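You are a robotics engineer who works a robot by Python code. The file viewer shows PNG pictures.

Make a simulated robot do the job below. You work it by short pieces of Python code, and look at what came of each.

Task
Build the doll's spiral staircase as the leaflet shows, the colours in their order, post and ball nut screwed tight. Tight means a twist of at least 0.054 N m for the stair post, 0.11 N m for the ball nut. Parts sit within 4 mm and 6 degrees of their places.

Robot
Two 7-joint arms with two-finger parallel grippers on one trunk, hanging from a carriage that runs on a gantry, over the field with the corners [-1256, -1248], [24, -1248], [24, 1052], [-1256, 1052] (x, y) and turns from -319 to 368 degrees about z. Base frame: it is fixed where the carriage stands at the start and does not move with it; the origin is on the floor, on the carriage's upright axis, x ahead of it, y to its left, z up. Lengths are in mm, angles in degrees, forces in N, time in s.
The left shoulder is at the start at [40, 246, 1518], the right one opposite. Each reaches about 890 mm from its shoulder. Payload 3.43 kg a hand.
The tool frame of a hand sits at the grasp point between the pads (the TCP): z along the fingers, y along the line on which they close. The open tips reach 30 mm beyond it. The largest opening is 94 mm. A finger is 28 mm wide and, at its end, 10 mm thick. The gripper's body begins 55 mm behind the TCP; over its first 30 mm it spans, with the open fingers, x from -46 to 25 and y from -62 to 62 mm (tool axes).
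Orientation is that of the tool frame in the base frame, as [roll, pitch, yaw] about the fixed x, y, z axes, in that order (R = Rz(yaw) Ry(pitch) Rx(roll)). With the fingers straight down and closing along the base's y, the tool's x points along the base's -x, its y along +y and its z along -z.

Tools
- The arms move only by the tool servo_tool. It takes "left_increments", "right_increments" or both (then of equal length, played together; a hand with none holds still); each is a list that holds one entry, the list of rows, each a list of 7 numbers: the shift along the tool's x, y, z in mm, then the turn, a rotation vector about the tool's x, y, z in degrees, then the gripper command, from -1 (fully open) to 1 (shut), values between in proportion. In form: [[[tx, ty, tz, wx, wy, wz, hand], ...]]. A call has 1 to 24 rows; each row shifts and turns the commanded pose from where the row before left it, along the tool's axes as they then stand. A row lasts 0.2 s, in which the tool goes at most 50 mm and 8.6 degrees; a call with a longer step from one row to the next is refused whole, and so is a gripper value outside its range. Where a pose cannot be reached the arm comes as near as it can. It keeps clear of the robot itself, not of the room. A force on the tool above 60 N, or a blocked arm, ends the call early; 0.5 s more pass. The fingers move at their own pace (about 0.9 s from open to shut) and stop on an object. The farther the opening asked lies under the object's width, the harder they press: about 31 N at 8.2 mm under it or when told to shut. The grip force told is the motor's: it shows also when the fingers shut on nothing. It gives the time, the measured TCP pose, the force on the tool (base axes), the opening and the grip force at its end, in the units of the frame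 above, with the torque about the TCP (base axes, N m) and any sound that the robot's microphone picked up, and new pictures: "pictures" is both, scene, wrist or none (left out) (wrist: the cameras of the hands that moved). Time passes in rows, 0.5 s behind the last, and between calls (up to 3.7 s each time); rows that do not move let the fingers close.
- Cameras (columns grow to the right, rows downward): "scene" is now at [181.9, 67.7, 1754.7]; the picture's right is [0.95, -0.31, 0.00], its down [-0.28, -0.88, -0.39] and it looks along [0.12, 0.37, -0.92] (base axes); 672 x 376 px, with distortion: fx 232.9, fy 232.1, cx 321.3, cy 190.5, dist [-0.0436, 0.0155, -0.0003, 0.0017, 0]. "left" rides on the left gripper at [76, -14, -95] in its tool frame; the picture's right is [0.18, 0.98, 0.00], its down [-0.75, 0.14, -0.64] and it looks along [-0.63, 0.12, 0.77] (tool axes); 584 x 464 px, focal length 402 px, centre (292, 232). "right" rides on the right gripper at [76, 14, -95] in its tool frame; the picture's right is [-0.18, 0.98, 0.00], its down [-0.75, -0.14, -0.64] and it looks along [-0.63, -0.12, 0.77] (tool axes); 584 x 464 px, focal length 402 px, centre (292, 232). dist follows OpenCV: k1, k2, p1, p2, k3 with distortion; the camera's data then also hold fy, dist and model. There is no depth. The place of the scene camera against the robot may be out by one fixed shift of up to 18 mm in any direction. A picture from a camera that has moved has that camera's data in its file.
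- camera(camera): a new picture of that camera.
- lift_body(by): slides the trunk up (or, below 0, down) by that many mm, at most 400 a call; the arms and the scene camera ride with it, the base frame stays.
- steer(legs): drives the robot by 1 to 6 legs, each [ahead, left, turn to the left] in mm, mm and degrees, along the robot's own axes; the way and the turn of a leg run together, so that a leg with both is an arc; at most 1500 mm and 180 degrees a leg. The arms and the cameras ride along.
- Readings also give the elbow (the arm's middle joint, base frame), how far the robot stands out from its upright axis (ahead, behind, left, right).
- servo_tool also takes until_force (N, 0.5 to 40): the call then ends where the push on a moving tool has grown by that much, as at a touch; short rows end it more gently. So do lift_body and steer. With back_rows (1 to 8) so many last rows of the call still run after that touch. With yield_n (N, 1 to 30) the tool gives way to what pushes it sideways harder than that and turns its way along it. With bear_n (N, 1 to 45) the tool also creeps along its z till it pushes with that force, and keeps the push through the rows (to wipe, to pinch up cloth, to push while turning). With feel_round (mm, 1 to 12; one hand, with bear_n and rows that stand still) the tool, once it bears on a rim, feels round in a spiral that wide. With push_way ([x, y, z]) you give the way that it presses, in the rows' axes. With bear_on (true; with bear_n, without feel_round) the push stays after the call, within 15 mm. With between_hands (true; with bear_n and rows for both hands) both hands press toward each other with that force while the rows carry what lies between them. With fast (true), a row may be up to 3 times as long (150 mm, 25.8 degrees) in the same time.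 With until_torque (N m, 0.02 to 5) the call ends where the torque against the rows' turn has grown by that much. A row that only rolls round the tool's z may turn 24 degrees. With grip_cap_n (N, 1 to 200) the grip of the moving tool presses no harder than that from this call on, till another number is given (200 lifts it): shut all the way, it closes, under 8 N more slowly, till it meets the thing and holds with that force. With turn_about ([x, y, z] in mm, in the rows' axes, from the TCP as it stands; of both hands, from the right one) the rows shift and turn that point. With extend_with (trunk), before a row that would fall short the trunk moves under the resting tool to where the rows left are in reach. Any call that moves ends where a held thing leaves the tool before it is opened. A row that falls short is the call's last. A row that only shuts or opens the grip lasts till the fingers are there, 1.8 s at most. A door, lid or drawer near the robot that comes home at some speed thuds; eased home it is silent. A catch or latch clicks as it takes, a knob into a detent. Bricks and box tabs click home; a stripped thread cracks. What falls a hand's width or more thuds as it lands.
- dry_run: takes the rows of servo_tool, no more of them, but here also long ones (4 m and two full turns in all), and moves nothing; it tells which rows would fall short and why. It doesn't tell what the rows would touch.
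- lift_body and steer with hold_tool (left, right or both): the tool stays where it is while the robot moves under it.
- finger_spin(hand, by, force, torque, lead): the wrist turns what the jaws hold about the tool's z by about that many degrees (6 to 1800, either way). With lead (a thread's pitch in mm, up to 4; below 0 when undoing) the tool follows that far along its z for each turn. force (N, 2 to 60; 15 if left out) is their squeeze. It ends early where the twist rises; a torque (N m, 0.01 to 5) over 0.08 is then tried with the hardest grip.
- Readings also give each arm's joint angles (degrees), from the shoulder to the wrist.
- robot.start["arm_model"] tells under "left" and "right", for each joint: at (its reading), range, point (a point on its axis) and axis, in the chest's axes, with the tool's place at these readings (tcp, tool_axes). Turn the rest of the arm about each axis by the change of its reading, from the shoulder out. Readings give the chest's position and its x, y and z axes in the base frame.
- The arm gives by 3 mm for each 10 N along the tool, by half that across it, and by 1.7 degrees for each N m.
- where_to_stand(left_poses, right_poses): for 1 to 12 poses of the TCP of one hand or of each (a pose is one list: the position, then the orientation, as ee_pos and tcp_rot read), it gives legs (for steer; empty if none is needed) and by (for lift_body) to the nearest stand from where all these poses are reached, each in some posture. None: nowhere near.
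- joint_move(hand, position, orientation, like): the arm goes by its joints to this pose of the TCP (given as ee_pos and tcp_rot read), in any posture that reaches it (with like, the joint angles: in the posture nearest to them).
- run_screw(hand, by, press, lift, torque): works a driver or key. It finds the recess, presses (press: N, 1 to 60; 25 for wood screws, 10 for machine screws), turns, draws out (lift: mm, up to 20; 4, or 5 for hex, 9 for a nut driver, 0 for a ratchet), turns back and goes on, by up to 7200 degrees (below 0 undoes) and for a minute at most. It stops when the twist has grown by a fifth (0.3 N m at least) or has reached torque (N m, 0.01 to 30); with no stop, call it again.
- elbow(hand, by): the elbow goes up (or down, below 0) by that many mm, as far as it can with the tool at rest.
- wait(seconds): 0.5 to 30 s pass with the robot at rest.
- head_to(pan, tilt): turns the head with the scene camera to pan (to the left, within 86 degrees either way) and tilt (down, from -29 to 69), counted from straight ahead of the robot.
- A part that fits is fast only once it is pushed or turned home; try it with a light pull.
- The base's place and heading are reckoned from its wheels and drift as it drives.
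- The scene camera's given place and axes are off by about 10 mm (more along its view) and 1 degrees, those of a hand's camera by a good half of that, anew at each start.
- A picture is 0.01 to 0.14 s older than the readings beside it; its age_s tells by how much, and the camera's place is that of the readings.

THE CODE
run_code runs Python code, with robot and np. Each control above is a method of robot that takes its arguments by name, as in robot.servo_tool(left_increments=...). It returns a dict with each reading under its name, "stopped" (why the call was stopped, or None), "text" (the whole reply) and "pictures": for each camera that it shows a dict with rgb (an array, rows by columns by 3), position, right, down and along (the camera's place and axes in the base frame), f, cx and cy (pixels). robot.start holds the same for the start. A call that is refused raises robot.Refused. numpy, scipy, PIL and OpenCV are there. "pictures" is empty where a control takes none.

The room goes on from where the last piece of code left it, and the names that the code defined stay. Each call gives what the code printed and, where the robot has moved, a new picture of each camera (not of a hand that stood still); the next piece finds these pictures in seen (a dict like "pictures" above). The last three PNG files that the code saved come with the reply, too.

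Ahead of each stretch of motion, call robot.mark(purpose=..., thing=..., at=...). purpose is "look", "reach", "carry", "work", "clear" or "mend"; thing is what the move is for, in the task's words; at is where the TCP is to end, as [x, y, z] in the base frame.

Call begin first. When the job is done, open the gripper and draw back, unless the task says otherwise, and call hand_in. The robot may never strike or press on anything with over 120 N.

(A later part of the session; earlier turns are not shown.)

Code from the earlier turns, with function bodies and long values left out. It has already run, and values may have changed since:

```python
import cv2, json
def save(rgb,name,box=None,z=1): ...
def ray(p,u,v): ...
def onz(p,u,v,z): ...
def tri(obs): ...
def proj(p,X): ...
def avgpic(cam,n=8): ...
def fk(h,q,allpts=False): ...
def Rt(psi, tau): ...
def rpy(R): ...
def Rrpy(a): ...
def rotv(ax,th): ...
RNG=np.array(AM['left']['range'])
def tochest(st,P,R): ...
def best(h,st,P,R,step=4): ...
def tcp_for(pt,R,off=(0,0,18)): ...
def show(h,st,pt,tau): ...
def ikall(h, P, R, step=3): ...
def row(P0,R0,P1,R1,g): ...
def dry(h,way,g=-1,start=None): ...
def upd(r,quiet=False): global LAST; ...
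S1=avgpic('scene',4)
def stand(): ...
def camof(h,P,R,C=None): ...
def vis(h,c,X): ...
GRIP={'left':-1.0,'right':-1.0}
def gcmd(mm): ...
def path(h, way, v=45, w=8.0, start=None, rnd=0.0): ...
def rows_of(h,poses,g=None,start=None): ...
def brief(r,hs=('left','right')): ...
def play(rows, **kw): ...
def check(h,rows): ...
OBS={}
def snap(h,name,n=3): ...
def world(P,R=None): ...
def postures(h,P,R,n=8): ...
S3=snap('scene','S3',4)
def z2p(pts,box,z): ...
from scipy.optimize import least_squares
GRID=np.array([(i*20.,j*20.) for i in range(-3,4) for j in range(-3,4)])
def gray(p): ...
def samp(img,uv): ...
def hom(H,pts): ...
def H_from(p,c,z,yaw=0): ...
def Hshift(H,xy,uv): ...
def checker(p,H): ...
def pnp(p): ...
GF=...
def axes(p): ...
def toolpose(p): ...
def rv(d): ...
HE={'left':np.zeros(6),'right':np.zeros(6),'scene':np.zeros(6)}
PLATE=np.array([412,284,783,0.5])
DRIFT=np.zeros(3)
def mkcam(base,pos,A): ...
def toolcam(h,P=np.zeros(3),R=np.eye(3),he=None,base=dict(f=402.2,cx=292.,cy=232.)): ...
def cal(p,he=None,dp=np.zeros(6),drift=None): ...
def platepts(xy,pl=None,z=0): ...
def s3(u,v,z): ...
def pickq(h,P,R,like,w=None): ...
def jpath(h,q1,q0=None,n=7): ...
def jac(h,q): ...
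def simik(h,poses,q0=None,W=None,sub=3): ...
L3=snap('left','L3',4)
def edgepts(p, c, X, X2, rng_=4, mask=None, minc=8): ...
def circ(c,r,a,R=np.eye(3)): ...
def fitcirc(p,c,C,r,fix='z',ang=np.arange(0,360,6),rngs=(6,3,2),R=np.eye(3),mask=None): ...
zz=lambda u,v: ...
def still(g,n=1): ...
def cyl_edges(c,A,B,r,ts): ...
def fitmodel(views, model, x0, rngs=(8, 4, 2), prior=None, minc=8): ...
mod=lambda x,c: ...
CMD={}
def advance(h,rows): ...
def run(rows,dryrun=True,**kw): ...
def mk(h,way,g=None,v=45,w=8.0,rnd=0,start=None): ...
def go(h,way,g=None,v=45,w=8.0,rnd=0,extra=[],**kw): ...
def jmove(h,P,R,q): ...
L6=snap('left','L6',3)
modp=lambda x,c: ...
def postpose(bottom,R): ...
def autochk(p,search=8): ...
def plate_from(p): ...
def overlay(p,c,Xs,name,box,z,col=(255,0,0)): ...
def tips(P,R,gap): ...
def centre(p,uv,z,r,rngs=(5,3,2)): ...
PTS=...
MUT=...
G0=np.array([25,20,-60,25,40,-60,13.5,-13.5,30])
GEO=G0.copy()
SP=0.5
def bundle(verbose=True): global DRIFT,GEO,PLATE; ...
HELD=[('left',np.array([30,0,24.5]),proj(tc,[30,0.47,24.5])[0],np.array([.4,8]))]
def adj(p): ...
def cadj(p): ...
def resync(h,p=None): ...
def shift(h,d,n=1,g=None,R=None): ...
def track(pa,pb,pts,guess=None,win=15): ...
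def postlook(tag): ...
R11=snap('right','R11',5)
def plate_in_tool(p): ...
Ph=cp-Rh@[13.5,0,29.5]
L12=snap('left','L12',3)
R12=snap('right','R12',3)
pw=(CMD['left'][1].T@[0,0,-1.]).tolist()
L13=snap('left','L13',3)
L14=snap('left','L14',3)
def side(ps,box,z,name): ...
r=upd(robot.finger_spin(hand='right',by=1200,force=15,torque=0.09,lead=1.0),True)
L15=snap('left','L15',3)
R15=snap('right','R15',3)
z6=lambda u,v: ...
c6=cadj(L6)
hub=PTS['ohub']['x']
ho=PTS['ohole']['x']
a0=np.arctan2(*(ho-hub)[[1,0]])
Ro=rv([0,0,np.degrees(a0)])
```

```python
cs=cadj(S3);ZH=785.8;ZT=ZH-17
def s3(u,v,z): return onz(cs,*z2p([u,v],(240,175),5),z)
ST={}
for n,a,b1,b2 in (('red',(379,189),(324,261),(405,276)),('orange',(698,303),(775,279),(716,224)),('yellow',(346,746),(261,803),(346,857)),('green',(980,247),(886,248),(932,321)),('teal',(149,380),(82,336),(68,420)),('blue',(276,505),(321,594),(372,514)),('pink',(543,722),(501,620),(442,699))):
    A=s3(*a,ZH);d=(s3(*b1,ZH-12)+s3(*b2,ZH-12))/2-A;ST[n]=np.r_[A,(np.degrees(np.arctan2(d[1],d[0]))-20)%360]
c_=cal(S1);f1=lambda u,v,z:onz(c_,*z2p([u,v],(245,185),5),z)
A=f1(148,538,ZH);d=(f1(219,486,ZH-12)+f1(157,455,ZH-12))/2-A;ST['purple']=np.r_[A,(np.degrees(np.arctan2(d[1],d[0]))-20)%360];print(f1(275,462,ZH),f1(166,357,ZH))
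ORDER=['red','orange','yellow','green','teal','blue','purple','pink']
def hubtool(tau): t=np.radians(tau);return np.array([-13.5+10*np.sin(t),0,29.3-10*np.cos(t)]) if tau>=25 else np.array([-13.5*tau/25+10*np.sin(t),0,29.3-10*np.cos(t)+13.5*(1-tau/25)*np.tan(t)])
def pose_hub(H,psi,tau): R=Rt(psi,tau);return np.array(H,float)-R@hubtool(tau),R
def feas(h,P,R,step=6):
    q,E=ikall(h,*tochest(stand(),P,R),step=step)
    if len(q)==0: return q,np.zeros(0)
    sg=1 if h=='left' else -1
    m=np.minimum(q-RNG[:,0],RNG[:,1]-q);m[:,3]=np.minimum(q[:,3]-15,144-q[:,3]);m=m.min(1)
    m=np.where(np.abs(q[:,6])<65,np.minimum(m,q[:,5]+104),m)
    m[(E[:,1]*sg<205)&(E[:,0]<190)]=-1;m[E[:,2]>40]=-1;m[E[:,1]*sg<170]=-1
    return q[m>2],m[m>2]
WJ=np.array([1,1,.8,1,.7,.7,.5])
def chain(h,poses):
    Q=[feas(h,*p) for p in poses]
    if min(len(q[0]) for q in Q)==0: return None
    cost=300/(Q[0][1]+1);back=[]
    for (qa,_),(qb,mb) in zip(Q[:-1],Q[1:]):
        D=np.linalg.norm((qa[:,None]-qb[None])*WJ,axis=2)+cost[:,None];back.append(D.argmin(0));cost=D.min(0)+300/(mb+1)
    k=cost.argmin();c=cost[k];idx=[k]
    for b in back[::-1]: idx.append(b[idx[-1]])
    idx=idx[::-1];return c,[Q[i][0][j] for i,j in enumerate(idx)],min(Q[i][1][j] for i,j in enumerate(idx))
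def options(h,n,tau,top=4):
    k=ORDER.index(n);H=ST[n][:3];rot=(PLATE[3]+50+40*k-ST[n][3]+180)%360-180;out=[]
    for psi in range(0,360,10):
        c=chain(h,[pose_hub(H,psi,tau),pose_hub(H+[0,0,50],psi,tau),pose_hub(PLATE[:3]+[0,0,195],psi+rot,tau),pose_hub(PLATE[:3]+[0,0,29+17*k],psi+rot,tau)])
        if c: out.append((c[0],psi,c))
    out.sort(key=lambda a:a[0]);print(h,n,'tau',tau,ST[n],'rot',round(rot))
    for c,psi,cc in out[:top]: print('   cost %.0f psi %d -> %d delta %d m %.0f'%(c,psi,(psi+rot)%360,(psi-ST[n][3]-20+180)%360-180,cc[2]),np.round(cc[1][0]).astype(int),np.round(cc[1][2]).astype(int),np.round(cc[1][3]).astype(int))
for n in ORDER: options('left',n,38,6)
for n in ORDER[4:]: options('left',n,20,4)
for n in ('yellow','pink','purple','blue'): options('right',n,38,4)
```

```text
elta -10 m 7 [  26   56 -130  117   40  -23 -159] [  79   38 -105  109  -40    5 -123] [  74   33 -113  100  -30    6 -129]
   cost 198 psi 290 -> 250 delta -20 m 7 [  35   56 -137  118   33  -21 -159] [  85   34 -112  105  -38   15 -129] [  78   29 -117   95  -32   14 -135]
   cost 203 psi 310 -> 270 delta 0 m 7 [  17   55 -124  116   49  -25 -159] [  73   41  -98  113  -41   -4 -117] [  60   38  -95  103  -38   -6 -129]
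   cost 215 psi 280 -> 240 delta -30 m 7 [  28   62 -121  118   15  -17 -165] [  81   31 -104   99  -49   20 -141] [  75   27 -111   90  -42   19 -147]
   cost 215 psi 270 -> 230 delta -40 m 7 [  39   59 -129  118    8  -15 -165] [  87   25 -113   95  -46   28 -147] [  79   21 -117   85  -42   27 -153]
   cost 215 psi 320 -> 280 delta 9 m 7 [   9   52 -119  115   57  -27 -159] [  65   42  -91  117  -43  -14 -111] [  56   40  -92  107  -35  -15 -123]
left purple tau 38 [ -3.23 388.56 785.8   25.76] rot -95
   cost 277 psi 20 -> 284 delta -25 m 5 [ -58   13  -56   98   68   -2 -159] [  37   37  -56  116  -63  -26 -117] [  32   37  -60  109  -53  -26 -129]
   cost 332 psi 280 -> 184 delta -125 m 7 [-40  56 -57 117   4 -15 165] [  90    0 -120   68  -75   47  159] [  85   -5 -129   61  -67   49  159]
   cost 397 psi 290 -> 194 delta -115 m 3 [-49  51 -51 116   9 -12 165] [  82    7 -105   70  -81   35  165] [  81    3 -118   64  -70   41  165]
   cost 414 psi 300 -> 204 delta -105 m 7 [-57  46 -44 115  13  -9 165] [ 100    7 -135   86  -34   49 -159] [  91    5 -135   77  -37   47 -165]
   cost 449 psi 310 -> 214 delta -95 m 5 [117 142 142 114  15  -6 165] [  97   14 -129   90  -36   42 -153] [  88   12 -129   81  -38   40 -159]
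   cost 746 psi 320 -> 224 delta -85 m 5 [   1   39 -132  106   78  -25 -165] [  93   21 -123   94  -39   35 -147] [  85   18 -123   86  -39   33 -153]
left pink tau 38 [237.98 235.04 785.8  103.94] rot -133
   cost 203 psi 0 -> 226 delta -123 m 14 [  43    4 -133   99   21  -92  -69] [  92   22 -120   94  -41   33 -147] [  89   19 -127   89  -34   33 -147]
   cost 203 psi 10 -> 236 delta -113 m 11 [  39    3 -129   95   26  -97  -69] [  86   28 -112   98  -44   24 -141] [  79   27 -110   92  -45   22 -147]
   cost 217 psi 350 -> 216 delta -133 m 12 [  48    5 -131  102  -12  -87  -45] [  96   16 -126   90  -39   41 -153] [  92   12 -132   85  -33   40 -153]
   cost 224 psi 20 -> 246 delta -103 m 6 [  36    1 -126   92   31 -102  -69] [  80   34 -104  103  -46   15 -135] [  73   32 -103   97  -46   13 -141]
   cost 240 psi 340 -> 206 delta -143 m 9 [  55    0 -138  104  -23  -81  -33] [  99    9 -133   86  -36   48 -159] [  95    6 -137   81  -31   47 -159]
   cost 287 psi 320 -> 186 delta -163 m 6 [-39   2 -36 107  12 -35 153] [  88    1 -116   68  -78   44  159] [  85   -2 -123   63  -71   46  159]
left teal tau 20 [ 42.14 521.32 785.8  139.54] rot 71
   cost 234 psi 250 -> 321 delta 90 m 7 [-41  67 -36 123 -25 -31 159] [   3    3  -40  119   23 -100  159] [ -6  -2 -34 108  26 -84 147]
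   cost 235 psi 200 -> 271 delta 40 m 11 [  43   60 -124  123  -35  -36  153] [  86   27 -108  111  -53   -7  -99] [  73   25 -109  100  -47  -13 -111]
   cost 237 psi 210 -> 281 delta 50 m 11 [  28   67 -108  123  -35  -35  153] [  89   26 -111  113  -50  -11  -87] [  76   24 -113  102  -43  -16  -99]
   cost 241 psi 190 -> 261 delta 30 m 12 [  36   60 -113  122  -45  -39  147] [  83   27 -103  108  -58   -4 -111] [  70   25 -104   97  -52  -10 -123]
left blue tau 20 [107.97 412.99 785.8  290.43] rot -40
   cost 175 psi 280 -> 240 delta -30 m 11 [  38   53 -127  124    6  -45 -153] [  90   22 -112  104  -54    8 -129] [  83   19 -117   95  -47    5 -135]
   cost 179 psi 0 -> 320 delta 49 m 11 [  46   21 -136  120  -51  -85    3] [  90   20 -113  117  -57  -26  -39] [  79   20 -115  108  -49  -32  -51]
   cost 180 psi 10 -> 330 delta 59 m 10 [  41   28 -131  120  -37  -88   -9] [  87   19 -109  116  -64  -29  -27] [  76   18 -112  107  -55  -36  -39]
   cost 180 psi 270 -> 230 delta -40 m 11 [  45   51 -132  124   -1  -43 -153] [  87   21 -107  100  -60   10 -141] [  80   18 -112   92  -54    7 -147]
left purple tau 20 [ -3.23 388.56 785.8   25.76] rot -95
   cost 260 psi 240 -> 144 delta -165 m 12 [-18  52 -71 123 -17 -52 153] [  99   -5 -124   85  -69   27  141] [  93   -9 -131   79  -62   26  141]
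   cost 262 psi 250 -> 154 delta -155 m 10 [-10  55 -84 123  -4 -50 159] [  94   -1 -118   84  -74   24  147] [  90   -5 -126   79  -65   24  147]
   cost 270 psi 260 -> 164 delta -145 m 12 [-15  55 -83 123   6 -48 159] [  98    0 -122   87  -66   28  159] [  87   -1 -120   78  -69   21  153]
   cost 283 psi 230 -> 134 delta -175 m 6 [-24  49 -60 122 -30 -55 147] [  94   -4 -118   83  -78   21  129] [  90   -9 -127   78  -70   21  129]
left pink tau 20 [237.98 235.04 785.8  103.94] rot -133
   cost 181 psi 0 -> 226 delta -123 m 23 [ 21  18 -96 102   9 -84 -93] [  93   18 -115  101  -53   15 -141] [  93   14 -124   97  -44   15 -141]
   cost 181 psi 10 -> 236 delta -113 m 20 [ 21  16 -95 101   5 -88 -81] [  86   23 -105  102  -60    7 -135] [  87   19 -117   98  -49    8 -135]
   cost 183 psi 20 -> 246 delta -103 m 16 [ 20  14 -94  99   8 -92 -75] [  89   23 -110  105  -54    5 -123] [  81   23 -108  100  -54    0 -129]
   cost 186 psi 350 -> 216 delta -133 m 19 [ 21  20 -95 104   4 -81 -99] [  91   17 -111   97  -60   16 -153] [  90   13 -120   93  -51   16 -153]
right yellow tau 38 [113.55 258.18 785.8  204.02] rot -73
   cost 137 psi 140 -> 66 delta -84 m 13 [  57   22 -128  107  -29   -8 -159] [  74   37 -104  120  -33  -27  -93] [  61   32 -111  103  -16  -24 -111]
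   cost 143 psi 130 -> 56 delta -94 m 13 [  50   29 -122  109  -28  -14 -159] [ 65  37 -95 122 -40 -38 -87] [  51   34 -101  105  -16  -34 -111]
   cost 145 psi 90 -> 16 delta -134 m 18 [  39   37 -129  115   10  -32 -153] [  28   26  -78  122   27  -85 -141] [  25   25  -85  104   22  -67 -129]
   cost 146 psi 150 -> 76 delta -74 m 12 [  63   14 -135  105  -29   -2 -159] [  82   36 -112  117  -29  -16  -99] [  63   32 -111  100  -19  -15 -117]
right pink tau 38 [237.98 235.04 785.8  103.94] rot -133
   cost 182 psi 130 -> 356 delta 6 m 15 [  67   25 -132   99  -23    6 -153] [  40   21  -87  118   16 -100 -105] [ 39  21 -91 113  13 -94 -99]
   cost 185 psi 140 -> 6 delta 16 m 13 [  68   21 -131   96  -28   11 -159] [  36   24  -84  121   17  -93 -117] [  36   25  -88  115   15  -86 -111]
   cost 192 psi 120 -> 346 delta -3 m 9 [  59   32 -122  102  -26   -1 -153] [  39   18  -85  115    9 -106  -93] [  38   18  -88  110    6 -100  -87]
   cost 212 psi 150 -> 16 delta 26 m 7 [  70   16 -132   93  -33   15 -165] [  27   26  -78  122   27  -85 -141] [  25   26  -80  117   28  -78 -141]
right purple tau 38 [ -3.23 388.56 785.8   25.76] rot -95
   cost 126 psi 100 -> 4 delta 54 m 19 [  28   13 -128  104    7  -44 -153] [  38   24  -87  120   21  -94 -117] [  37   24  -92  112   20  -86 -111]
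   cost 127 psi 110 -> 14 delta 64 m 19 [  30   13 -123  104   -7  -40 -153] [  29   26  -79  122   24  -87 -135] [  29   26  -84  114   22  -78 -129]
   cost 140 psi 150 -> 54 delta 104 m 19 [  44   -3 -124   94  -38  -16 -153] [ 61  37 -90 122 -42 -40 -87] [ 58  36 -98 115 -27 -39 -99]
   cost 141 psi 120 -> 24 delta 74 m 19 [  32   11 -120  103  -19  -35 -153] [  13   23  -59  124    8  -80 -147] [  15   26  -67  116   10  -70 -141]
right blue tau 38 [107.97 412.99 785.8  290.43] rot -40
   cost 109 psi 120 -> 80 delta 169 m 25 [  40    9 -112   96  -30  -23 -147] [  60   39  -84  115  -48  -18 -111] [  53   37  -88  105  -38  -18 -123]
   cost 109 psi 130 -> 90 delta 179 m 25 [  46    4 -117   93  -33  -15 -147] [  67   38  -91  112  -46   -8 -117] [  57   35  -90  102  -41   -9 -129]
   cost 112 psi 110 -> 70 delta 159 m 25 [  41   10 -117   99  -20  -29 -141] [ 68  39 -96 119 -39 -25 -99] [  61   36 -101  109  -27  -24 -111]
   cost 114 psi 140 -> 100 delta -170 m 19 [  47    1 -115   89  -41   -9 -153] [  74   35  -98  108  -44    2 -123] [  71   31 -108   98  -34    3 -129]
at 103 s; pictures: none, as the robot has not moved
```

```python
options('left','red',38,14);options('left','orange',38,12);options('left','yellow',38,10);options('right','yellow',38,16);options('left','green',38,6);options('left','teal',38,8)
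```

```text
42 -132   88  -61   15  135] [  38   24  -84  120   10 -101  -99] [  38   20 -101   96   14  -81  -87]
   cost 290 psi 30 -> 218 delta 147 m 11 [ -33   46  -45  114   55  -45 -135] [  94   17 -124   90  -41   39 -153] [  77    6 -136   66  -29   41 -159]
   cost 292 psi 170 -> 358 delta -72 m 8 [  69   39 -130   89  -66    9  129] [  36   27  -83  122   13  -94 -111] [  35   23 -100   98   23  -73 -105]
   cost 294 psi 190 -> 18 delta -52 m 7 [  71   45 -133   88  -57   18  141] [  36   20  -80  117    2 -108  -87] [ 37  17 -98  93   7 -87 -75]
   cost 308 psi 20 -> 208 delta 137 m 6 [ -13   60  -74  114   57  -45 -123] [  98   10 -131   87  -38   46 -159] [  78   -1 -141   61  -29   48 -165]
left orange tau 38 [435.46 457.74 785.8    7.82] rot 83
   cost 177 psi 280 -> 2 delta -107 m 17 [  62   48 -118   88  -13   11 -135] [  41   25  -90  121   23  -98 -111] [  38   22 -100  100   21  -79  -99]
   cost 181 psi 270 -> 352 delta -117 m 20 [  59   47 -109   83  -25   16 -147] [  34   28  -83  124   21  -90 -123] [  32   26  -94  102   25  -70 -117]
   cost 184 psi 290 -> 12 delta -97 m 11 [  39   53  -85   90  -25    0 -141] [  37   22  -83  118    6 -104  -93] [ 38  19 -99  98   9 -86 -81]
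   cost 201 psi 260 -> 342 delta -127 m 19 [  69   41 -125   79  -19   25 -147] [  20   28  -69  125   17  -83 -141] [  19   28  -79  104   21  -61 -135]
   cost 214 psi 300 -> 22 delta -87 m 4 [  35   54  -82   94  -19   -7 -135] [  39   18  -84  115    9 -111  -87] [ 36  16 -95  94   8 -92 -75]
   cost 217 psi 250 -> 332 delta -137 m 17 [  71   36 -130   75  -22   32 -153] [  73   28 -103  124  -56  -58  -39] [  60   27 -119  105   -4  -56  -81]
   cost 217 psi 240 -> 322 delta -147 m 13 [  74   30 -134   70  -23   38 -159] [  80   32 -112  125  -38  -50  -57] [  59   30 -117  105   -3  -47  -93]
   cost 242 psi 230 -> 312 delta -157 m 7 [  75   25 -140   66  -24   44 -165] [  76   37 -108  125  -33  -42  -75] [  54   34 -110  105   -7  -38 -105]
   cost 256 psi 210 -> 292 delta -177 m 14 [  67   15 -125   45  -62   45  153] [ 68  42 -97 121 -37 -25 -99] [  57   35 -108  101  -16  -21 -117]
   cost 259 psi 200 -> 282 delta 172 m 16 [  67    7 -131   36  -67   49  141] [  76   41 -105  118  -34  -14 -105] [  59   35 -108   98  -20  -12 -123]
   cost 263 psi 220 -> 302 delta -167 m 12 [  61   21 -106   46  -69   33  153] [  75   40 -106  123  -32  -33  -87] [  56   35 -109  103  -11  -29 -111]
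   cost 295 psi 190 -> 272 delta 162 m 5 [  67    1 -142   32  -66   55  135] [  82   39 -111  115  -32   -4 -111] [  61   33 -109   94  -24   -4 -129]
left yellow tau 38 [113.55 258.18 785.8  204.02] rot -73
   cost 222 psi 290 -> 216 delta 65 m 13 [  32   31 -131  113   33  -42 -153] [  96   16 -126   90  -39   41 -153] [  81    7 -134   72  -31   41 -159]
   cost 236 psi 280 -> 206 delta 55 m 7 [  34   34 -127  114   19  -37 -153] [  99    9 -133   86  -36   48 -159] [  83    1 -140   67  -31   47 -165]
   cost 239 psi 300 -> 226 delta 75 m 7 [  23   31 -126  111   44  -43 -159] [  92   22 -120   94  -41   33 -147] [  79   13 -129   77  -31   33 -153]
   cost 266 psi 330 -> 256 delta 105 m 5 [  41   -8 -141  103  -72  -94    9] [  73   38  -96  107  -48    6 -129] [  64   31 -105   90  -36    7 -141]
   cost 286 psi 310 -> 236 delta 85 m 3 [  21   26 -130  109   59  -47 -159] [  86   28 -112   98  -44   24 -141] [  77   19 -124   81  -30   26 -147]
   cost 301 psi 340 -> 266 delta 115 m 2 [  40   -3 -139  105  -42  -97  -15] [  80   39 -107  112  -36    0 -117] [  68   32 -114   95  -24    1 -129]
   cost 302 psi 320 -> 246 delta 95 m 13 [-46  18 -50 110  25 -23 159] [  80   34 -104  103  -46   15 -135] [  68   26 -110   85  -38   15 -147]
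   cost 314 psi 350 -> 276 delta 125 m 7 [-53   2 -49 102  43  -9 165] [  57   42  -80  115  -51  -13 -117] [  47   37  -86   97  -37  -12 -135]
right yellow tau 38 [113.55 258.18 785.8  204.02] rot -73
   cost 137 psi 140 -> 66 delta -84 m 13 [  57   22 -128  107  -29   -8 -159] [  74   37 -104  120  -33  -27  -93] [  61   32 -111  103  -16  -24 -111]
   cost 143 psi 130 -> 56 delta -94 m 13 [  50   29 -122  109  -28  -14 -159] [ 65  37 -95 122 -40 -38 -87] [  51   34 -101  105  -16  -34 -111]
   cost 145 psi 90 -> 16 delta -134 m 18 [  39   37 -129  115   10  -32 -153] [  28   26  -78  122   27  -85 -141] [  25   25  -85  104   22  -67 -129]
   cost 146 psi 150 -> 76 delta -74 m 12 [  63   14 -135  105  -29   -2 -159] [  82   36 -112  117  -29  -16  -99] [  63   32 -111  100  -19  -15 -117]
   cost 151 psi 80 -> 6 delta -144 m 13 [  36   36 -131  115   22  -36 -153] [  38   24  -88  120   27  -93 -123] [  33   22  -95  102   27  -75 -117]
   cost 154 psi 120 -> 46 delta -104 m 13 [  44   34 -118  111  -24  -19 -159] [ 65  35 -96 123 -42 -47 -75] [  57   31 -110  106  -10  -42  -99]
   cost 158 psi 160 -> 86 delta -64 m 7 [  63   10 -132  101  -36    2 -165] [  74   38 -100  113  -39   -9 -111] [  57   33 -100   96  -30   -9 -129]
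   cost 168 psi 100 -> 26 delta -124 m 19 [  43   36 -127  114   -1  -27 -153] [  10   22  -55  124    2  -79 -147] [  15   26  -70  106   11  -59 -141]
   cost 169 psi 70 -> 356 delta -154 m 12 [  34   33 -135  114   36  -40 -153] [  48   19  -99  117   39 -101 -117] [  36   18 -100   99   34  -83 -111]
   cost 171 psi 110 -> 36 delta -114 m 19 [  48   33 -128  113   -9  -23 -153] [ 59  31 -89 123 -52 -57 -63] [  55   29 -109  106   -8  -51  -93]
   cost 173 psi 170 -> 96 delta -54 m 7 [  69    0 -140   99  -33    8 -165] [  80   35 -107  110  -37    1 -117] [  68   28 -114   93  -26    2 -129]
   cost 213 psi 60 -> 346 delta -164 m 7 [  24   34 -128  113   45  -41 -159] [  44   17  -91  115   21 -107  -99] [ 38  15 -99  97  23 -90 -93]
   cost 336 psi 50 -> 336 delta -174 m 3 [-47  22 -43 114  13 -26 159] [  36   13  -80  111    0 -112  -81] [ 35  13 -91  94  -1 -96 -69]
left green tau 38 [649.46 433.92 785.8  168.07] rot 3
   cost 138 psi 0 -> 2 delta 171 m 18 [  37   23  -66   63  -11  -41 -105] [  37   26  -84  121   11  -97 -105] [ 39  24 -97 106  11 -83 -93]
   cost 139 psi 350 -> 352 delta 161 m 20 [  34   24  -59   63  -15  -35 -117] [  31   28  -78  124   10  -90 -117] [  35   28  -94  108   19  -75 -111]
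   cost 144 psi 340 -> 342 delta 151 m 19 [  32   23  -52   62  -20  -28 -129] [  19   28  -66  125    9  -83 -135] [  20   29  -78  110   20  -66 -135]
   cost 147 psi 10 -> 12 delta -178 m 11 [ 37  20 -67  62  -8 -48 -99] [  37   22  -82  119    5 -104  -93] [ 38  21 -95 103   5 -90 -81]
   cost 157 psi 310 -> 312 delta 121 m 19 [  60   26 -105   51  -16   10 -111] [ 64  40 -94 125 -40 -44 -81] [  52   37 -102  110  -14  -41 -105]
   cost 158 psi 320 -> 322 delta 131 m 19 [  58   28 -102   56  -15    0 -105] [  70   35 -102  125  -42  -52  -63] [  58   34 -110  111  -10  -49  -93]
left teal tau 38 [ 42.14 521.32 785.8  139.54] rot 71
   cost 231 psi 200 -> 271 delta 40 m 13 [  36   59 -107  113  -54  -12  153] [  71   41  -96  113  -43   -5 -117] [  61   37  -99  101  -34   -6 -129]
   cost 233 psi 210 -> 281 delta 50 m 13 [ 21  65 -90 113 -53 -12 153] [  63   43  -88  117  -44  -15 -111] [  57   39  -97  105  -31  -14 -123]
   cost 233 psi 190 -> 261 delta 30 m 13 [  46   53 -119  113  -55  -13  153] [  77   38 -103  109  -41    4 -123] [  65   34 -102   97  -37    3 -135]
   cost 235 psi 220 -> 291 delta 60 m 13 [  1  67 -68 113 -53 -11 153] [  39   39  -60  119  -59  -30 -111] [  33   38  -68  107  -41  -28 -129]
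   cost 237 psi 180 -> 251 delta 20 m 13 [  52   45 -127  113  -56  -13  153] [  84   34 -110  105  -40   13 -129] [  77   28 -119   94  -29   14 -135]
   cost 247 psi 230 -> 301 delta 70 m 13 [-21  66 -44 113 -52 -10 153] [  33   36  -56  121  -59  -41 -105] [  23   36  -60  110  -38  -38 -129]
   cost 249 psi 170 -> 241 delta 10 m 12 [  56   38 -133  113  -57  -14  153] [  89   29 -116  101  -38   22 -135] [  80   23 -123   89  -30   22 -141]
   cost 265 psi 240 -> 311 delta 80 m 13 [-38  61 -25 112 -52 -10 153] [ 28  34 -53 123 -60 -51 -99] [  18   34  -57  112  -31  -47 -129]
at 103 s; pictures: none, as the robot has not moved
```

```python
options('left','red',38,12)
resync('left',L15);resync('right',R15)
P,R=CMD['right'];PARK=(np.array([390,120,985.]),Rt(265,-15))
rr=mk('right',[(P+[0,0,48],R),PARK],gcmd(56),v=25,rnd=0.4);check('right',rr)
P,R=CMD['left']
for psi in (20,30,45,60):
    Hh=ST['red'][:3];rot=-172
    way=[(P+[-5,5,45],R),(np.array([260,500,870.]),Rt(95,0)),pose_hub(Hh+[0,0,55],psi,38),pose_hub(Hh,psi,38),pose_hub(Hh+[0,0,60],psi,38),pose_hub([370,470,930],psi+rot/2,38),pose_hub(PLATE[:3]+[0,0,195],psi+rot,38),pose_hub(PLATE[:3]+[0,0,29],psi+rot,38)]
    print(psi,dry('left',way,start=CMD['left'])['text'])
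```

```text
left red tau 38 [239.78 609.92 785.8  222.4 ] rot -172
   cost 222 psi 50 -> 238 delta 167 m 14 [  47   54 -127  116   -9  -86  -15] [  84   30 -109   99  -46   22 -141] [  69   19 -118   75  -35   24 -153]
   cost 223 psi 60 -> 248 delta 177 m 10 [  33   56 -113  115   17  -90  -39] [  77   35 -100  103  -48   13 -135] [  66   24 -113   80  -33   16 -147]
   cost 235 psi 160 -> 348 delta -82 m 12 [  67   38 -126   89  -72    3  123] [  91    5 -121  121  -72  -51   15] [  71    8 -132  100  -30  -62  -27]
   cost 244 psi 70 -> 258 delta -172 m 6 [ 13  56 -84 114   3 -93 -33] [  69   38  -92  107  -50    4 -129] [  62   28 -109   85  -30    8 -141]
   cost 254 psi 140 -> 328 delta -102 m 6 [  69   31 -133   93  -72   -5  117] [  89   24 -121  125  -40  -52  -39] [  63   24 -126  102   -1  -50  -81]
   cost 259 psi 40 -> 228 delta 157 m 10 [  57   41 -137  114  -55  -84   33] [  90   24 -117   94  -44   31 -147] [  75   12 -131   71  -28   34 -153]
   cost 264 psi 150 -> 338 delta -92 m 6 [  73   30 -139   92  -65    4  123] [  85   18 -115  124  -60  -56  -15] [  65   19 -128  102   -8  -58  -63]
   cost 265 psi 80 -> 268 delta -162 m 5 [  28   47 -111  107   71 -102  -75] [  77   40 -103  112  -38   -2 -117] [  59   31 -107   89  -27    0 -135]
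   cost 271 psi 120 -> 308 delta -122 m 5 [  69   25 -137   97  -74  -15  111] [  75   39 -107  124  -32  -38  -81] [  58   32 -117  101   -4  -33 -105]
   cost 281 psi 180 -> 8 delta -62 m 12 [  71   42 -132   88  -61   15  135] [  38   24  -84  120   10 -101  -99] [  38   20 -101   96   14  -81  -87]
   cost 290 psi 30 -> 218 delta 147 m 11 [ -33   46  -45  114   55  -45 -135] [  94   17 -124   90  -41   39 -153] [  77    6 -136   66  -29   41 -159]
   cost 292 psi 170 -> 358 delta -72 m 8 [  69   39 -130   89  -66    9  129] [  36   27  -83  122   13  -94 -111] [  35   23 -100   98   23  -73 -105]
dry 11 every row is in reach
20 left hand would fall short: row 7, 8 (row 7: the arm would meet the other arm; short by 63.0 mm and 26.0 degrees; another posture of the arm reaches the last pose; with extend_with the robot looks for a place from which the rows are in reach)
30 left hand would fall short: row 4, 6, 7, 8 (row 4: joint 3, 5 at its end (1 is at the shoulder); short by 19.0 mm and 0.0 degrees; another posture of the arm reaches the last pose; with extend_with the robot looks for a place from which the rows are in reach)
45 left hand would fall short: row 3, 4, 5, 6, 7, 8 (row 3: joint 3, 5 at its end (1 is at the shoulder); short by 20.0 mm and 12.0 degrees; another posture of the arm reaches the last pose; with extend_with the robot looks for a place from which the rows are in reach)
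60 left hand would fall short: row 3, 4, 5, 6, 7, 8 (row 3: joint 3, 5 at its end (1 is at the shoulder); short by 15.0 mm and 7.0 degrees; another posture of the arm reaches the last pose; with extend_with the robot looks for a place from which the rows are in reach)
at 103 s; pictures: scene
```

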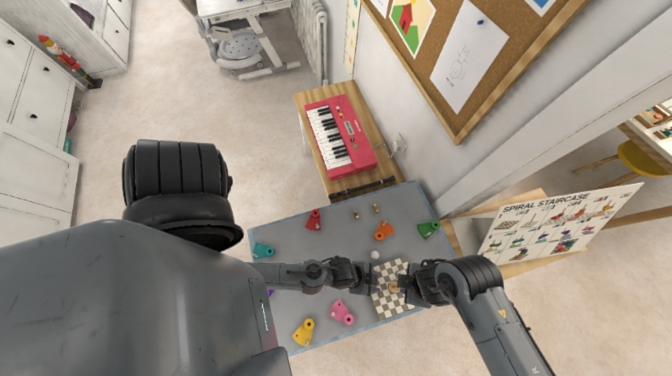

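```python
robot.mark(purpose='clear',thing='stair post',at=PARK[0].tolist())
P,R=CMD['left']
rl=mk('left',[(P+[-3,3,30],R),(np.array([305,390,895.]),Rt(135,-25))],gcmd(54),v=20,w=5,rnd=0.5)
run({'left':rl,'right':rr})
R16=snap('right','R16',4);L16=snap('left','L16',3);S16=snap('scene','S16',2)
print(autochk(R16),plate_from(R16))
BODY=np.array([[x,y,29.5] for x in (-14,14) for y in (-37,0,37)]+[[x,y,z] for x in (-46,25) for y in (-62,0,62) for z in (-55,-100)]+[[105,-14,-110],[70,-14,-90],[0,0,0],[0,0,-30]])
def steppts(H,yaw,R=None):
    X=np.array([[-16,0,-17],[0,0,-17],[0,16,-17],[0,-16,-17],[64,-10,-17],[61,22,-17],[42,49,-17],[40,33,31],[30,12,-17]])
    return np.array(H)+X@rv([0,0,yaw]).T
NST=0
def clearance(X):
    r=np.hypot(X[:,0]-PLATE[0],X[:,1]-PLATE[1]);z=X[:,2]-PLATE[2]
    def cyl(R_,Z_): return np.hypot(np.maximum(r-R_,0),np.maximum(z-Z_,0)).min()
    return cyl(6,166),cyl(66,43+17*NST),X[:,2].min()-817,715-X[X[:,1]>400,0].max() if (X[:,1]>400).any() else 999
def jcheck(h,q1,q0=None,held=None,n=9):
    q0=np.array(LAST[h+'_joint angles']) if q0 is None else np.array(q0)
    for t in np.linspace(0,1,n):
        P,T,pts,_=fk(h,q0+(q1-q0)*t,True);P,T=world(P,T);X=P+(BODY if held is None else np.vstack([BODY,held]))@T.T
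        print('   tcp',np.round(P),'tilt %.0f'%np.degrees(np.arccos(-T[2,2])),'side %.0f'%np.degrees(np.arcsin(T[2,1])),'post,stair,pins,wall',np.round(clearance(X)),'el',np.round(world(pts[3])))
Hh=ST['red'][:3];pre=pose_hub(Hh+[0,0,45],50,38)
q1,E=pickq('left',*pre,[47,54,-127,116,-9,-86,-15],WJ);print(q1);jcheck('left',q1)
q1b,E=pickq('left',*pre,[20,60,-105,116,25,-86,-50],WJ);print(q1b);jcheck('left',q1b)
Pg,Rg=pose_hub(Hh,50,38);held=(steppts(Hh,ST['red'][3])-Pg)@Rg
q2,E=pickq('left',*pose_hub(PLATE[:3]+[0,0,200],238,38),[84,30,-109,99,-46,22,-141],WJ);print(q2);jcheck('left',q2,q1,held,13)
```

```text
t 106.7 stopped: None chest [19.1, 269.1, 1368.4]
  left [303.4, 392.0, 890.2] [-179.8, 24.4, 135.4] F [-0.4, -0.4, -1.1] T [0.02, -0.02, 0.03] gap 53.9 0.1 q [-16.9, 29.1, -21.5, 125.5, -54.3, -60.8, 45.6] el [-5.8, 669.0, 1070.5]
  right [389.7, 120.0, 985.5] [-180.0, 14.9, -94.8] F [0.5, 0.2, -0.8] T [0.0, 0.02, 0.0] gap 56.5 0.0 q [79.4, 49.0, -102.5, 121.4, -61.0, -12.6, 72.6] el [303.0, -213.9, 1317.2]
  > left joints allow a turn about the tool's z of: [250.0, -110.0]
  > right joints allow a turn about the tool's z of: [100.0, -250.0]
  err left [-1.6  2.  -4.8] [0.29 0.55 0.32]
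  err right [-0.3  0.   0.5] [-0.1   0.01  0.2 ]
(29, np.float64(0.06491793908141681)) (array([413.55, 286.13, 783.54]), array([ 0.08, -0.05,  0.72]), np.float64(0.065))
[  48.9    59.6  -125.1   124.69   -9.06  -89.62  -19.  ]
   tcp [304. 393. 890.] tilt 24 side -0 post,stair,pins,wall [124.  76.  40. 353.] el [  -4.  670. 1071.]
   tcp [306. 365. 895.] tilt 24 side 7 post,stair,pins,wall [ 97.  63.  41. 386.] el [  37.  685. 1074.]
   tcp [299. 353. 892.] tilt 23 side 14 post,stair,pins,wall [ 85.  58.  35. 384.] el [  75.  700. 1083.]
   tcp [288. 358. 883.] tilt 22 side 19 post,stair,pins,wall [ 90.  56.  24. 404.] el [ 108.  716. 1098.]
   tcp [276. 381. 871.] tilt 21 side 21 post,stair,pins,wall [109.  64.  13. 398.] el [ 137.  732. 1118.]
   tcp [266. 421. 858.] tilt 22 side 20 post,stair,pins,wall [138.  92.  -1. 401.] el [ 159.  748. 1142.]
   tcp [257. 474. 849.] tilt 26 side 16 post,stair,pins,wall [175. 136. -10. 410.] el [ 176.  764. 1169.]
   tcp [247. 536. 846.] tilt 31 side 9 post,stair,pins,wall [223. 171.  -9. 420.] el [ 186.  780. 1198.]
   tcp [235. 604. 852.] tilt 38 side -0 post,stair,pins,wall [277. 225.   3. 433.] el [ 189.  796. 1228.]
[  50.14   59.21 -127.26  124.72   -5.75  -89.59  -21.  ]
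   tcp [304. 393. 890.] tilt 24 side -0 post,stair,pins,wall [124.  76.  40. 353.] el [  -4.  670. 1071.]
   tcp [306. 363. 895.] tilt 24 side 7 post,stair,pins,wall [ 95.  62.  41. 385.] el [  38.  684. 1074.]
   tcp [299. 350. 893.] tilt 23 side 14 post,stair,pins,wall [ 83.  58.  36. 383.] el [  76.  699. 1083.]
   tcp [288. 354. 884.] tilt 22 side 19 post,stair,pins,wall [ 88.  55.  25. 404.] el [ 110.  715. 1098.]
   tcp [277. 377. 872.] tilt 21 side 21 post,stair,pins,wall [108.  62.  13. 414.] el [ 139.  731. 1118.]
   tcp [266. 417. 858.] tilt 22 side 20 post,stair,pins,wall [137.  89.  -1. 401.] el [ 162.  747. 1142.]
   tcp [257. 471. 849.] tilt 26 side 16 post,stair,pins,wall [174. 135. -10. 410.] el [ 179.  763. 1170.]
   tcp [247. 535. 846.] tilt 31 side 9 post,stair,pins,wall [222. 171.  -9. 420.] el [ 189.  779. 1199.]
   tcp [235. 604. 852.] tilt 38 side -0 post,stair,pins,wall [277. 225.   3. 433.] el [ 192.  795. 1229.]
[  84.18   29.81 -108.26   98.93  -46.77   22.36 -141.  ]
   tcp [235. 604. 852.] tilt 38 side -0 post,stair,pins,wall [277. 225.  -3. 433.] el [ 189.  796. 1228.]
   tcp [269. 571. 840.] tilt 33 side -1 post,stair,pins,wall [248. 193. -18. 403.] el [ 206.  787. 1227.]
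   tcp [299. 537. 833.] tilt 28 side -1 post,stair,pins,wall [209. 163. -26. 378.] el [ 223.  778. 1229.]
   tcp [326. 503. 831.] tilt 25 side -1 post,stair,pins,wall [171. 128. -28. 342.] el [ 240.  768. 1232.]
   tcp [349. 471. 835.] tilt 23 side 1 post,stair,pins,wall [138.  88. -25. 309.] el [ 257.  758. 1237.]
   tcp [369. 439. 843.] tilt 22 side 2 post,stair,pins,wall [112.  52. -18. 286.] el [ 273.  747. 1244.]
   tcp [385. 410. 855.] tilt 22 side 3 post,stair,pins,wall [ 83.  24.  -5. 288.] el [ 289.  736. 1252.]
   tcp [398. 384. 871.] tilt 23 side 5 post,stair,pins,wall [ 60.  22.  11. 264.] el [ 304.  724. 1261.]
   tcp [407. 360. 891.] tilt 25 side 5 post,stair,pins,wall [ 44.  22.  32. 250.] el [ 318.  712. 1272.]
   tcp [413. 338. 914.] tilt 28 side 5 post,stair,pins,wall [ 23.  46.  56. 247.] el [ 330.  700. 1284.]
   tcp [417. 320. 941.] tilt 31 side 4 post,stair,pins,wall [  4.  74.  84. 223.] el [ 342.  687. 1297.]
   tcp [418. 303. 972.] tilt 34 side 3 post,stair,pins,wall [  0. 105. 115. 322.] el [ 353.  674. 1312.]
   tcp [ 417.  289. 1005.] tilt 38 side 0 post,stair,pins,wall [ 17. 140. 150. 299.] el [ 362.  661. 1327.]
at 107 s; pictures: scene, right, left
```

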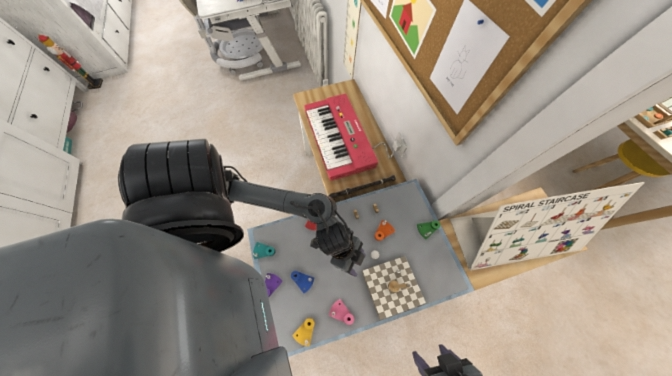

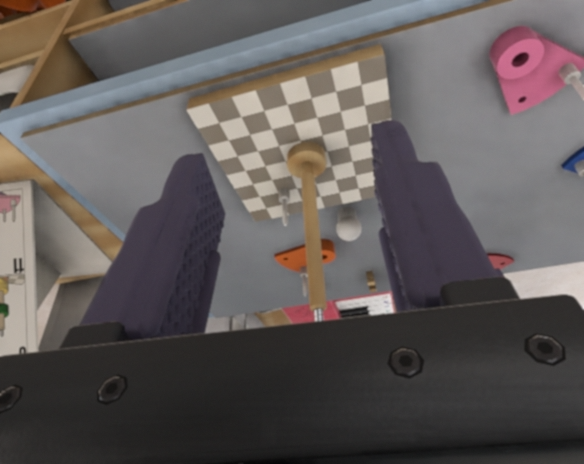

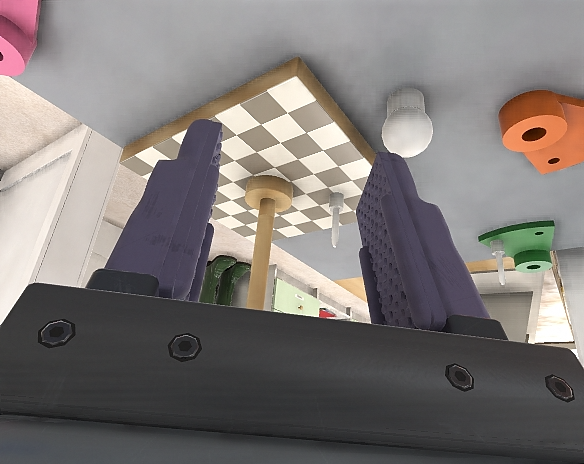

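```python
print(autochk(L16),plate_from(L16),autochk(S16),plate_from(S16),plate_from(S3))
pre=pose_hub(Hh+[0,0,68],50,38)
q1,E=pickq('left',*pre,[49,60,-125,125,-9,-90,-19],WJ);print(q1);jcheck('left',q1)
robot.mark(purpose='reach',thing='red step',at=Pg.tolist())
jmove('left',*pre,q1)
L17=snap('left','L17',4)
```

```text
(22, np.float64(0.10533899340219721)) (array([415.32, 280.6 , 784.16]), array([-0.27, -0.16,  0.48]), np.float64(0.108)) (38, np.float64(0.12029319746487323)) (array([414.26, 284.38, 783.05]), array([-0.11, -0.38,  0.67]), np.float64(0.122)) (array([412.08, 282.7 , 781.88]), array([ 0.05, -0.41,  0.79]), np.float64(0.119))
[  48.41   62.96 -122.34  128.92  -10.17  -91.21  -21.  ]
   tcp [304. 393. 890.] tilt 24 side -0 post,stair,pins,wall [124.  76.  40. 353.] el [  -4.  670. 1071.]
   tcp [307. 368. 897.] tilt 24 side 8 post,stair,pins,wall [ 98.  66.  43. 385.] el [  37.  687. 1075.]
   tcp [302. 359. 898.] tilt 24 side 15 post,stair,pins,wall [ 88.  64.  40. 381.] el [  74.  704. 1086.]
   tcp [292. 367. 892.] tilt 23 side 20 post,stair,pins,wall [ 93.  64.  32. 386.] el [ 107.  722. 1102.]
   tcp [282. 391. 882.] tilt 22 side 22 post,stair,pins,wall [111.  73.  24. 394.] el [ 134.  739. 1124.]
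   tcp [272. 430. 873.] tilt 24 side 21 post,stair,pins,wall [140.  99.  13. 396.] el [ 155.  757. 1150.]
   tcp [262. 482. 867.] tilt 27 side 16 post,stair,pins,wall [177. 144.   9. 405.] el [ 170.  774. 1178.]
   tcp [250. 541. 868.] tilt 32 side 9 post,stair,pins,wall [225. 181.  13. 417.] el [ 177.  791. 1208.]
   tcp [235. 604. 875.] tilt 38 side -0 post,stair,pins,wall [277. 231.  26. 433.] el [ 176.  806. 1238.]
t 110.2 stopped: None chest [17.5, 268.4, 1367.5]
  left [234.5, 603.8, 875.0] [179.7, -37.9, 50.2] F [-1.4, -0.4, 0.3] T [0.03, 0.01, 0.04] gap 53.9 0.0 q [47.2, 63.7, -120.2, 129.2, -13.9, -91.0, -18.5] el [171.9, 805.5, 1238.4]
  err left [-0.52 -0.45 -0.2 ] [-0.23 -0.12  0.02]
at 110 s; pictures: scene, left
```

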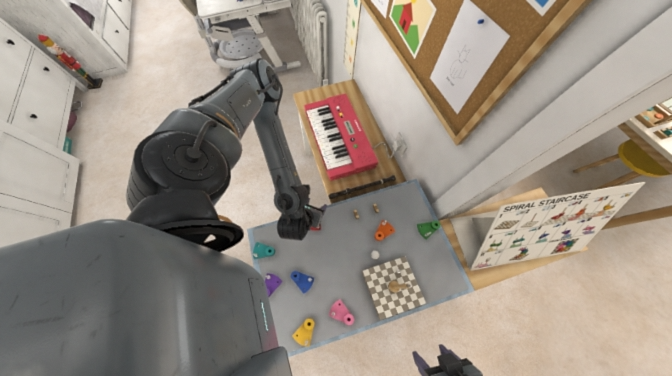

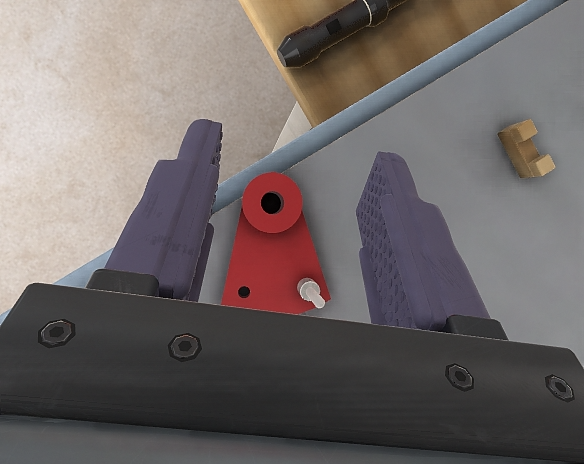

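```python
SC=1.0
def bundle(verbose=True):
    global PLATE,DRIFT,GEO,SC
    chk=[n for n,p in OBS.items() if 'chk' in p and len(p['chk'][0])>=6 and p.get('use',True)]
    names=list(dict.fromkeys(chk+[n for v in PTS.values() for n in v['obs']]+[n for m in MUT for n in m[:2]]));pk=list(PTS)
    eps=sorted({OBS[n].get('pe',0) for n in chk});o1=31;o2=o1+3*len(eps)+1;o3=o2+3*len(pk)
    for n in names:
        if OBS[n]['hand']!='scene': cal(OBS[n])
    def pl(x,i): k=o1+1+3*i;return np.array([x[k],x[k+1],x[o1],x[k+2]])
    def res(x,split=False):
        he={'left':x[0:6],'right':x[6:12],'scene':x[12:18]};dr=x[18:21];G=x[21:30];out={}
        out['prior']=np.r_[he['left']/[3,3,3,.4,.4,.4],he['right']/[3,3,3,.4,.4,.4],he['scene']/[10,10,15,1,1,1],dr/[4,4,.3],(G-G0)/[1,20,20,1,20,20,1,1,1],(G[6]+G[7])/0.5,(x[30]-1)/.03]
        for h in ('left','right'):
            c=toolcam(h,he=he);g=GF[h]['gap']/2
            out['scr'+h]=(proj(c,[[G[3],-G[4],G[5]],[G[0],-G[1],G[2]],[G[0],G[1],G[2]],[G[3],G[4],G[5]]])-GF[h]['scr']).ravel()/0.7
            out['tip'+h]=(proj(c,[[G[6],-g,G[8]],[G[7],-g,G[8]],[G[6],g,G[8]],[G[7],g,G[8]]])-GF[h]['tip']).ravel()/np.array([1,2,1,3,1,2,1,3])
        for i,(h,X,uv,sg) in enumerate(HELD): out['held%d'%i]=(proj(toolcam(h,he=he),X)[0]-uv)/sg
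        dp={n:x[o3+6*i:o3+6+6*i] for i,n in enumerate(names)};cs_={n:cal(OBS[n],he,dp[n],dr) for n in names}
        for n in names: out['dp'+n]=dp[n]/[SP,SP,SP,.06,.06,.06]
        for n in chk:
            ids,uv=OBS[n]['chk'];out['chk'+n]=(proj(cs_[n],platepts(GRID[ids]*x[30],pl(x,eps.index(OBS[n].get('pe',0)))))-uv).ravel()/0.2
        for i,k in enumerate(pk): out['pt'+k]=np.concatenate([proj(cs_[n],x[o2+3*i:o2+3*i+3])[0]-uv for n,uv in PTS[k]['obs'].items()])/PTS[k].get('s',.3)
        for a,b,gap,ob in MUT:
            P,R=OBS[b]['tp'];P=P+dp[b][:3];R=rv(dp[b][3:])@R
            out['mut'+a]=np.concatenate([(proj(cs_[a],P+R@[G[6] if sx>0 else G[7],sy*gap/2,G[8]])[0]-uv)/sg for (sx,sy),uv,sg in ob])
        return out if split else np.concatenate(list(out.values()))
    x0=np.r_[HE['left'],HE['right'],HE['scene'],DRIFT,GEO,SC,PLATE[2],np.tile(PLATE[[0,1,3]],len(eps)),np.concatenate([PTS[k]['x'] for k in pk]),np.concatenate([OBS[n].get('dp',np.zeros(6)) for n in names])]
    o=least_squares(res,x0,method='lm');x=o.x;sd=np.sqrt(np.diag(np.linalg.inv(o.jac.T@o.jac)))
    HE.update(left=x[0:6],right=x[6:12],scene=x[12:18]);PLATE=pl(x,len(eps)-1);DRIFT=x[18:21];GEO=x[21:30];SC=x[30]
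    for i,k in enumerate(pk): PTS[k]['x']=x[o2+3*i:o2+3*i+3]
    for i,n in enumerate(names): OBS[n]['dp']=x[o3+6*i:o3+6+6*i]
    print('cost',2*o.cost,len(o.fun),'scale %.4f %.4f'%(SC,sd[30]));print('L',x[:6],sd[:6]);print('R',x[6:12],sd[6:12]);print('plate',[pl(x,i) for i in range(len(eps))],'geo',GEO)
    print({k:v['x'] for k,v in PTS.items()})
    if verbose:
        for k,v in res(x,True).items():
            if not k.startswith('chk') and np.abs(v).max()>1.8: print(' ',k,np.round(v,1))
for n in ('R16','L16','S16'): OBS[n]['pe']=2
PTS['ohub']['obs']['L16']=centre(L16,(534.5,134),785.8,16);PTS['ohole']['obs']['L16']=centre(L16,(553.5,161),773.8,3.2,(3,2))
bundle()
```

```text
cost 243.43821204541305 772 scale 0.9954 0.0011
L [ 0.12 -1.8  -1.7   0.07 -0.36 -0.5 ] [0.27 0.18 0.51 0.06 0.07 0.07]
R [-2.2   1.79  1.37  0.71  0.24  0.23] [0.27 0.15 0.51 0.04 0.05 0.07]
plate [array([411.82, 282.83, 784.96,   0.74]), array([411.62, 283.39, 784.96,   0.75]), array([413.61, 283.42, 784.96,   0.63])] geo [ 24.07  21.33 -63.63  24.1   38.87 -63.67  13.69 -13.33  28.83]
{'ohub': array([434.85, 457.18, 786.79]), 'ohole': array([485.96, 464.61, 774.73]), 'crad1': array([383.31, 548.4 , 788.  ]), 'stud': array([506.81, 560.87, 787.04])}
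  dpR1 [-0.5 -0.9 -2.  -0.3  0.6 -0.3]
  dpR16 [ 0.2 -2.1 -0.7 -0.8  0.5 -1.1]
  dpL16 [-0.6  2.   0.4  1.   0.1  0.5]
  dpL3 [ 0.6 -2.   1.3 -0.6 -0.2 -0.1]
at 110 s; pictures: none, as the robot has not moved
```

```python
GRID=GRID*SC;SC=1.0;ZH=787.0
def hubtool(tau): t=np.radians(tau);return np.array([-14+10*np.sin(t),0,30-10*np.cos(t)]) if tau>=25 else np.array([-14*tau/25+10*np.sin(t),0,30-10*np.cos(t)+14*(1-tau/25)*np.tan(t)])
def seg(a,b,n):
    a,b=np.array(a,float),np.array(b,float);X=a+np.outer(np.linspace(0,1,n),b-a);return X,X+(b-a)/np.linalg.norm(b-a)*.3
def cc_(c,r,a): return circ(c,r,a),circ(c,r,a+1)
PIN=np.array([51.8*np.cos(np.radians(40)),51.8*np.sin(np.radians(40)),0])
_parts=[cc_([0,0,0],15.9,np.arange(0,360,6.)),cc_([0,0,0],6.07,np.arange(0,360,12.)),cc_([51.8,0,-12],3.25,np.arange(0,360,15.)),
        seg([22,-13.55,-12],[61,-10.4,-12],20),seg([8.1,24.3,-12],[40,47.1,-12],20),cc_([0,0,-12],64.5,np.arange(-6,47,3.)),cc_(PIN+[0,0,-.5],5.4,np.arange(0,360,20.))]
SX=np.vstack([p[0] for p in _parts]);SX2=np.vstack([p[1] for p in _parts]);SID=np.concatenate([[i]*len(p[0]) for i,p in enumerate(_parts)])
def gripmask(h,gap,grow=3):
    c=toolcam(h);m=np.ones((464,584),np.uint8)
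    for sg in (1,-1):
        for (z0,z1,t0,t1) in ((30,3,9,10),(3,-60,15,17)):
            X=[[x,sg*(gap/2+t),z] for x in (-14,14) for z,tt in ((z0,t0),(z1,t1)) for t in ((-1.5 if z0<10 else 0),tt)]
            cv2.fillConvexPoly(m,cv2.convexHull(proj(c,X).astype(np.int32)),0)
    pl_=[[0,280],[35,280],[583,346],[583,463],[0,463]] if h=='left' else [[0,354],[583,291],[583,463],[0,463]]
    cv2.fillPoly(m,[np.array(pl_)],0);m=cv2.erode(m,np.ones((2*grow+1,2*grow+1),np.uint8))
    return lambda f:m[np.clip(f[:,1],0,463).astype(int),np.clip(f[:,0],0,583).astype(int)]>0
def fitstep(p,c,H,R,gap,dof=4,rngs=(10,5,2.5,1.5),zfix=False,show=None,skip=()):
    # returns hub top centre and rotation in the frame of c
    H=np.array(H,float);use=~np.isin(SID,skip);A,B=SX[use],SX2[use]
    def pose(x): return H+R@x[:3],R@rv([x[4],x[5],x[3]])
    def mod(x,c): h_,r_=pose(x);return h_+A@r_.T,h_+B@r_.T
    w=np.array([0,0,50 if zfix else 0,0,0 if dof==6 else 50,0 if dof==6 else 50])
    x=np.zeros(6);m=gripmask(p['hand'],gap) if p['hand']!='scene' else None;free=np.nonzero(w==0)[0]
    for rg in rngs:
        f,n,ok=edgepts(p,c,*mod(x,c),rg,m,6)
        def res(v):
            y=x.copy();y[free]=v;return ((proj(c,mod(y,c)[0])-f)*n).sum(1)[ok]
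        o=least_squares(res,x[free],loss='cauchy',f_scale=rg/6);x[free]=o.x
    h_,r_=pose(x)
    print('   fit n',np.bincount(SID[use][ok][np.abs(o.fun)<.6],minlength=7),'med %.2f'%np.median(np.abs(o.fun)),'x',x)
    if show:
        uv=proj(c,mod(x,c)[0]);lo=np.clip(uv.min(0)-25,0,None).astype(int);hi=np.minimum(uv.max(0)+25,[584,464]).astype(int)
        overlay(p,c,mod(x,c)[0],show,(lo[0],lo[1],hi[0],hi[1]),max(2,int(1000/max(hi-lo))),(0,255,255))
    return h_,r_
def yawof(R): return np.degrees(np.arctan2(R[1,0],R[0,0]))%360
def findbore(p,uv,rad=22):
    g=cv2.GaussianBlur(p['rgb'].max(2).astype(np.float32),(0,0),3);u,v=np.round(uv).astype(int)
    w=g[max(v-rad,0):v+rad,max(u-rad,0):u+rad];m=(w<w.min()+0.35*(np.percentile(w,70)-w.min())).astype(np.uint8)
    n,lab,st,cen=cv2.connectedComponentsWithStats(m);k=lab.flat[w.argmin()];return cen[k]+[max(u-rad,0),max(v-rad,0)]
def measure(n,p,uv=None,show='a.png'):
    c=cal(p);h=p['hand'];H=np.r_[ST[n][:2],ZH]
    uv=findbore(p,proj(c,H)[0]) if uv is None else uv
    H=onz(c,*uv,ZH);gap=LAST[h+'_finger_gap']
    H,R=fitstep(p,c,H,rv([0,0,ST[n][3]]),gap,zfix=True,show=show)
    H2,R2=fitstep(p,c,H,R,gap,rngs=(2.5,1.5))
    print(n,'was',ST[n],'now',H,yawof(R),'free z',H2)
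    ST[n]=np.r_[H,yawof(R)]
measure('red',L17)
for p,g_ in ((L6,10.8),(L3,48)): print(fitstep(p,cadj(p),PTS['ohub']['x'],rv([0,0,8.2]),g_,dof=6,rngs=(3,1.5))[0])
```

```text
fit n [60 23 24 18 20  1 11] med 0.12 x [-0.23  0.31  0.   -0.48  0.    0.  ]
   fit n [60 22 24 19 20  1 12] med 0.11 x [ 0.    0.02 -0.29 -0.01  0.    0.  ]
red was [239.78 609.92 785.8  222.4 ] now [237.67 610.94 787.  ] 221.9199438306815 free z [237.68 610.92 786.71]
   fit n [59 30 24 20 20 16 11] med 0.09 x [ 0.25 -0.13 -0.32  0.03 -0.38  0.22]
[435.12 457.09 786.47]
   fit n [58 30 24 20 13  7  4] med 0.06 x [ 0.05 -0.08 -0.21  0.31 -0.69  0.09]
[434.91 457.11 786.58]
at 110 s; pictures: a.png
```

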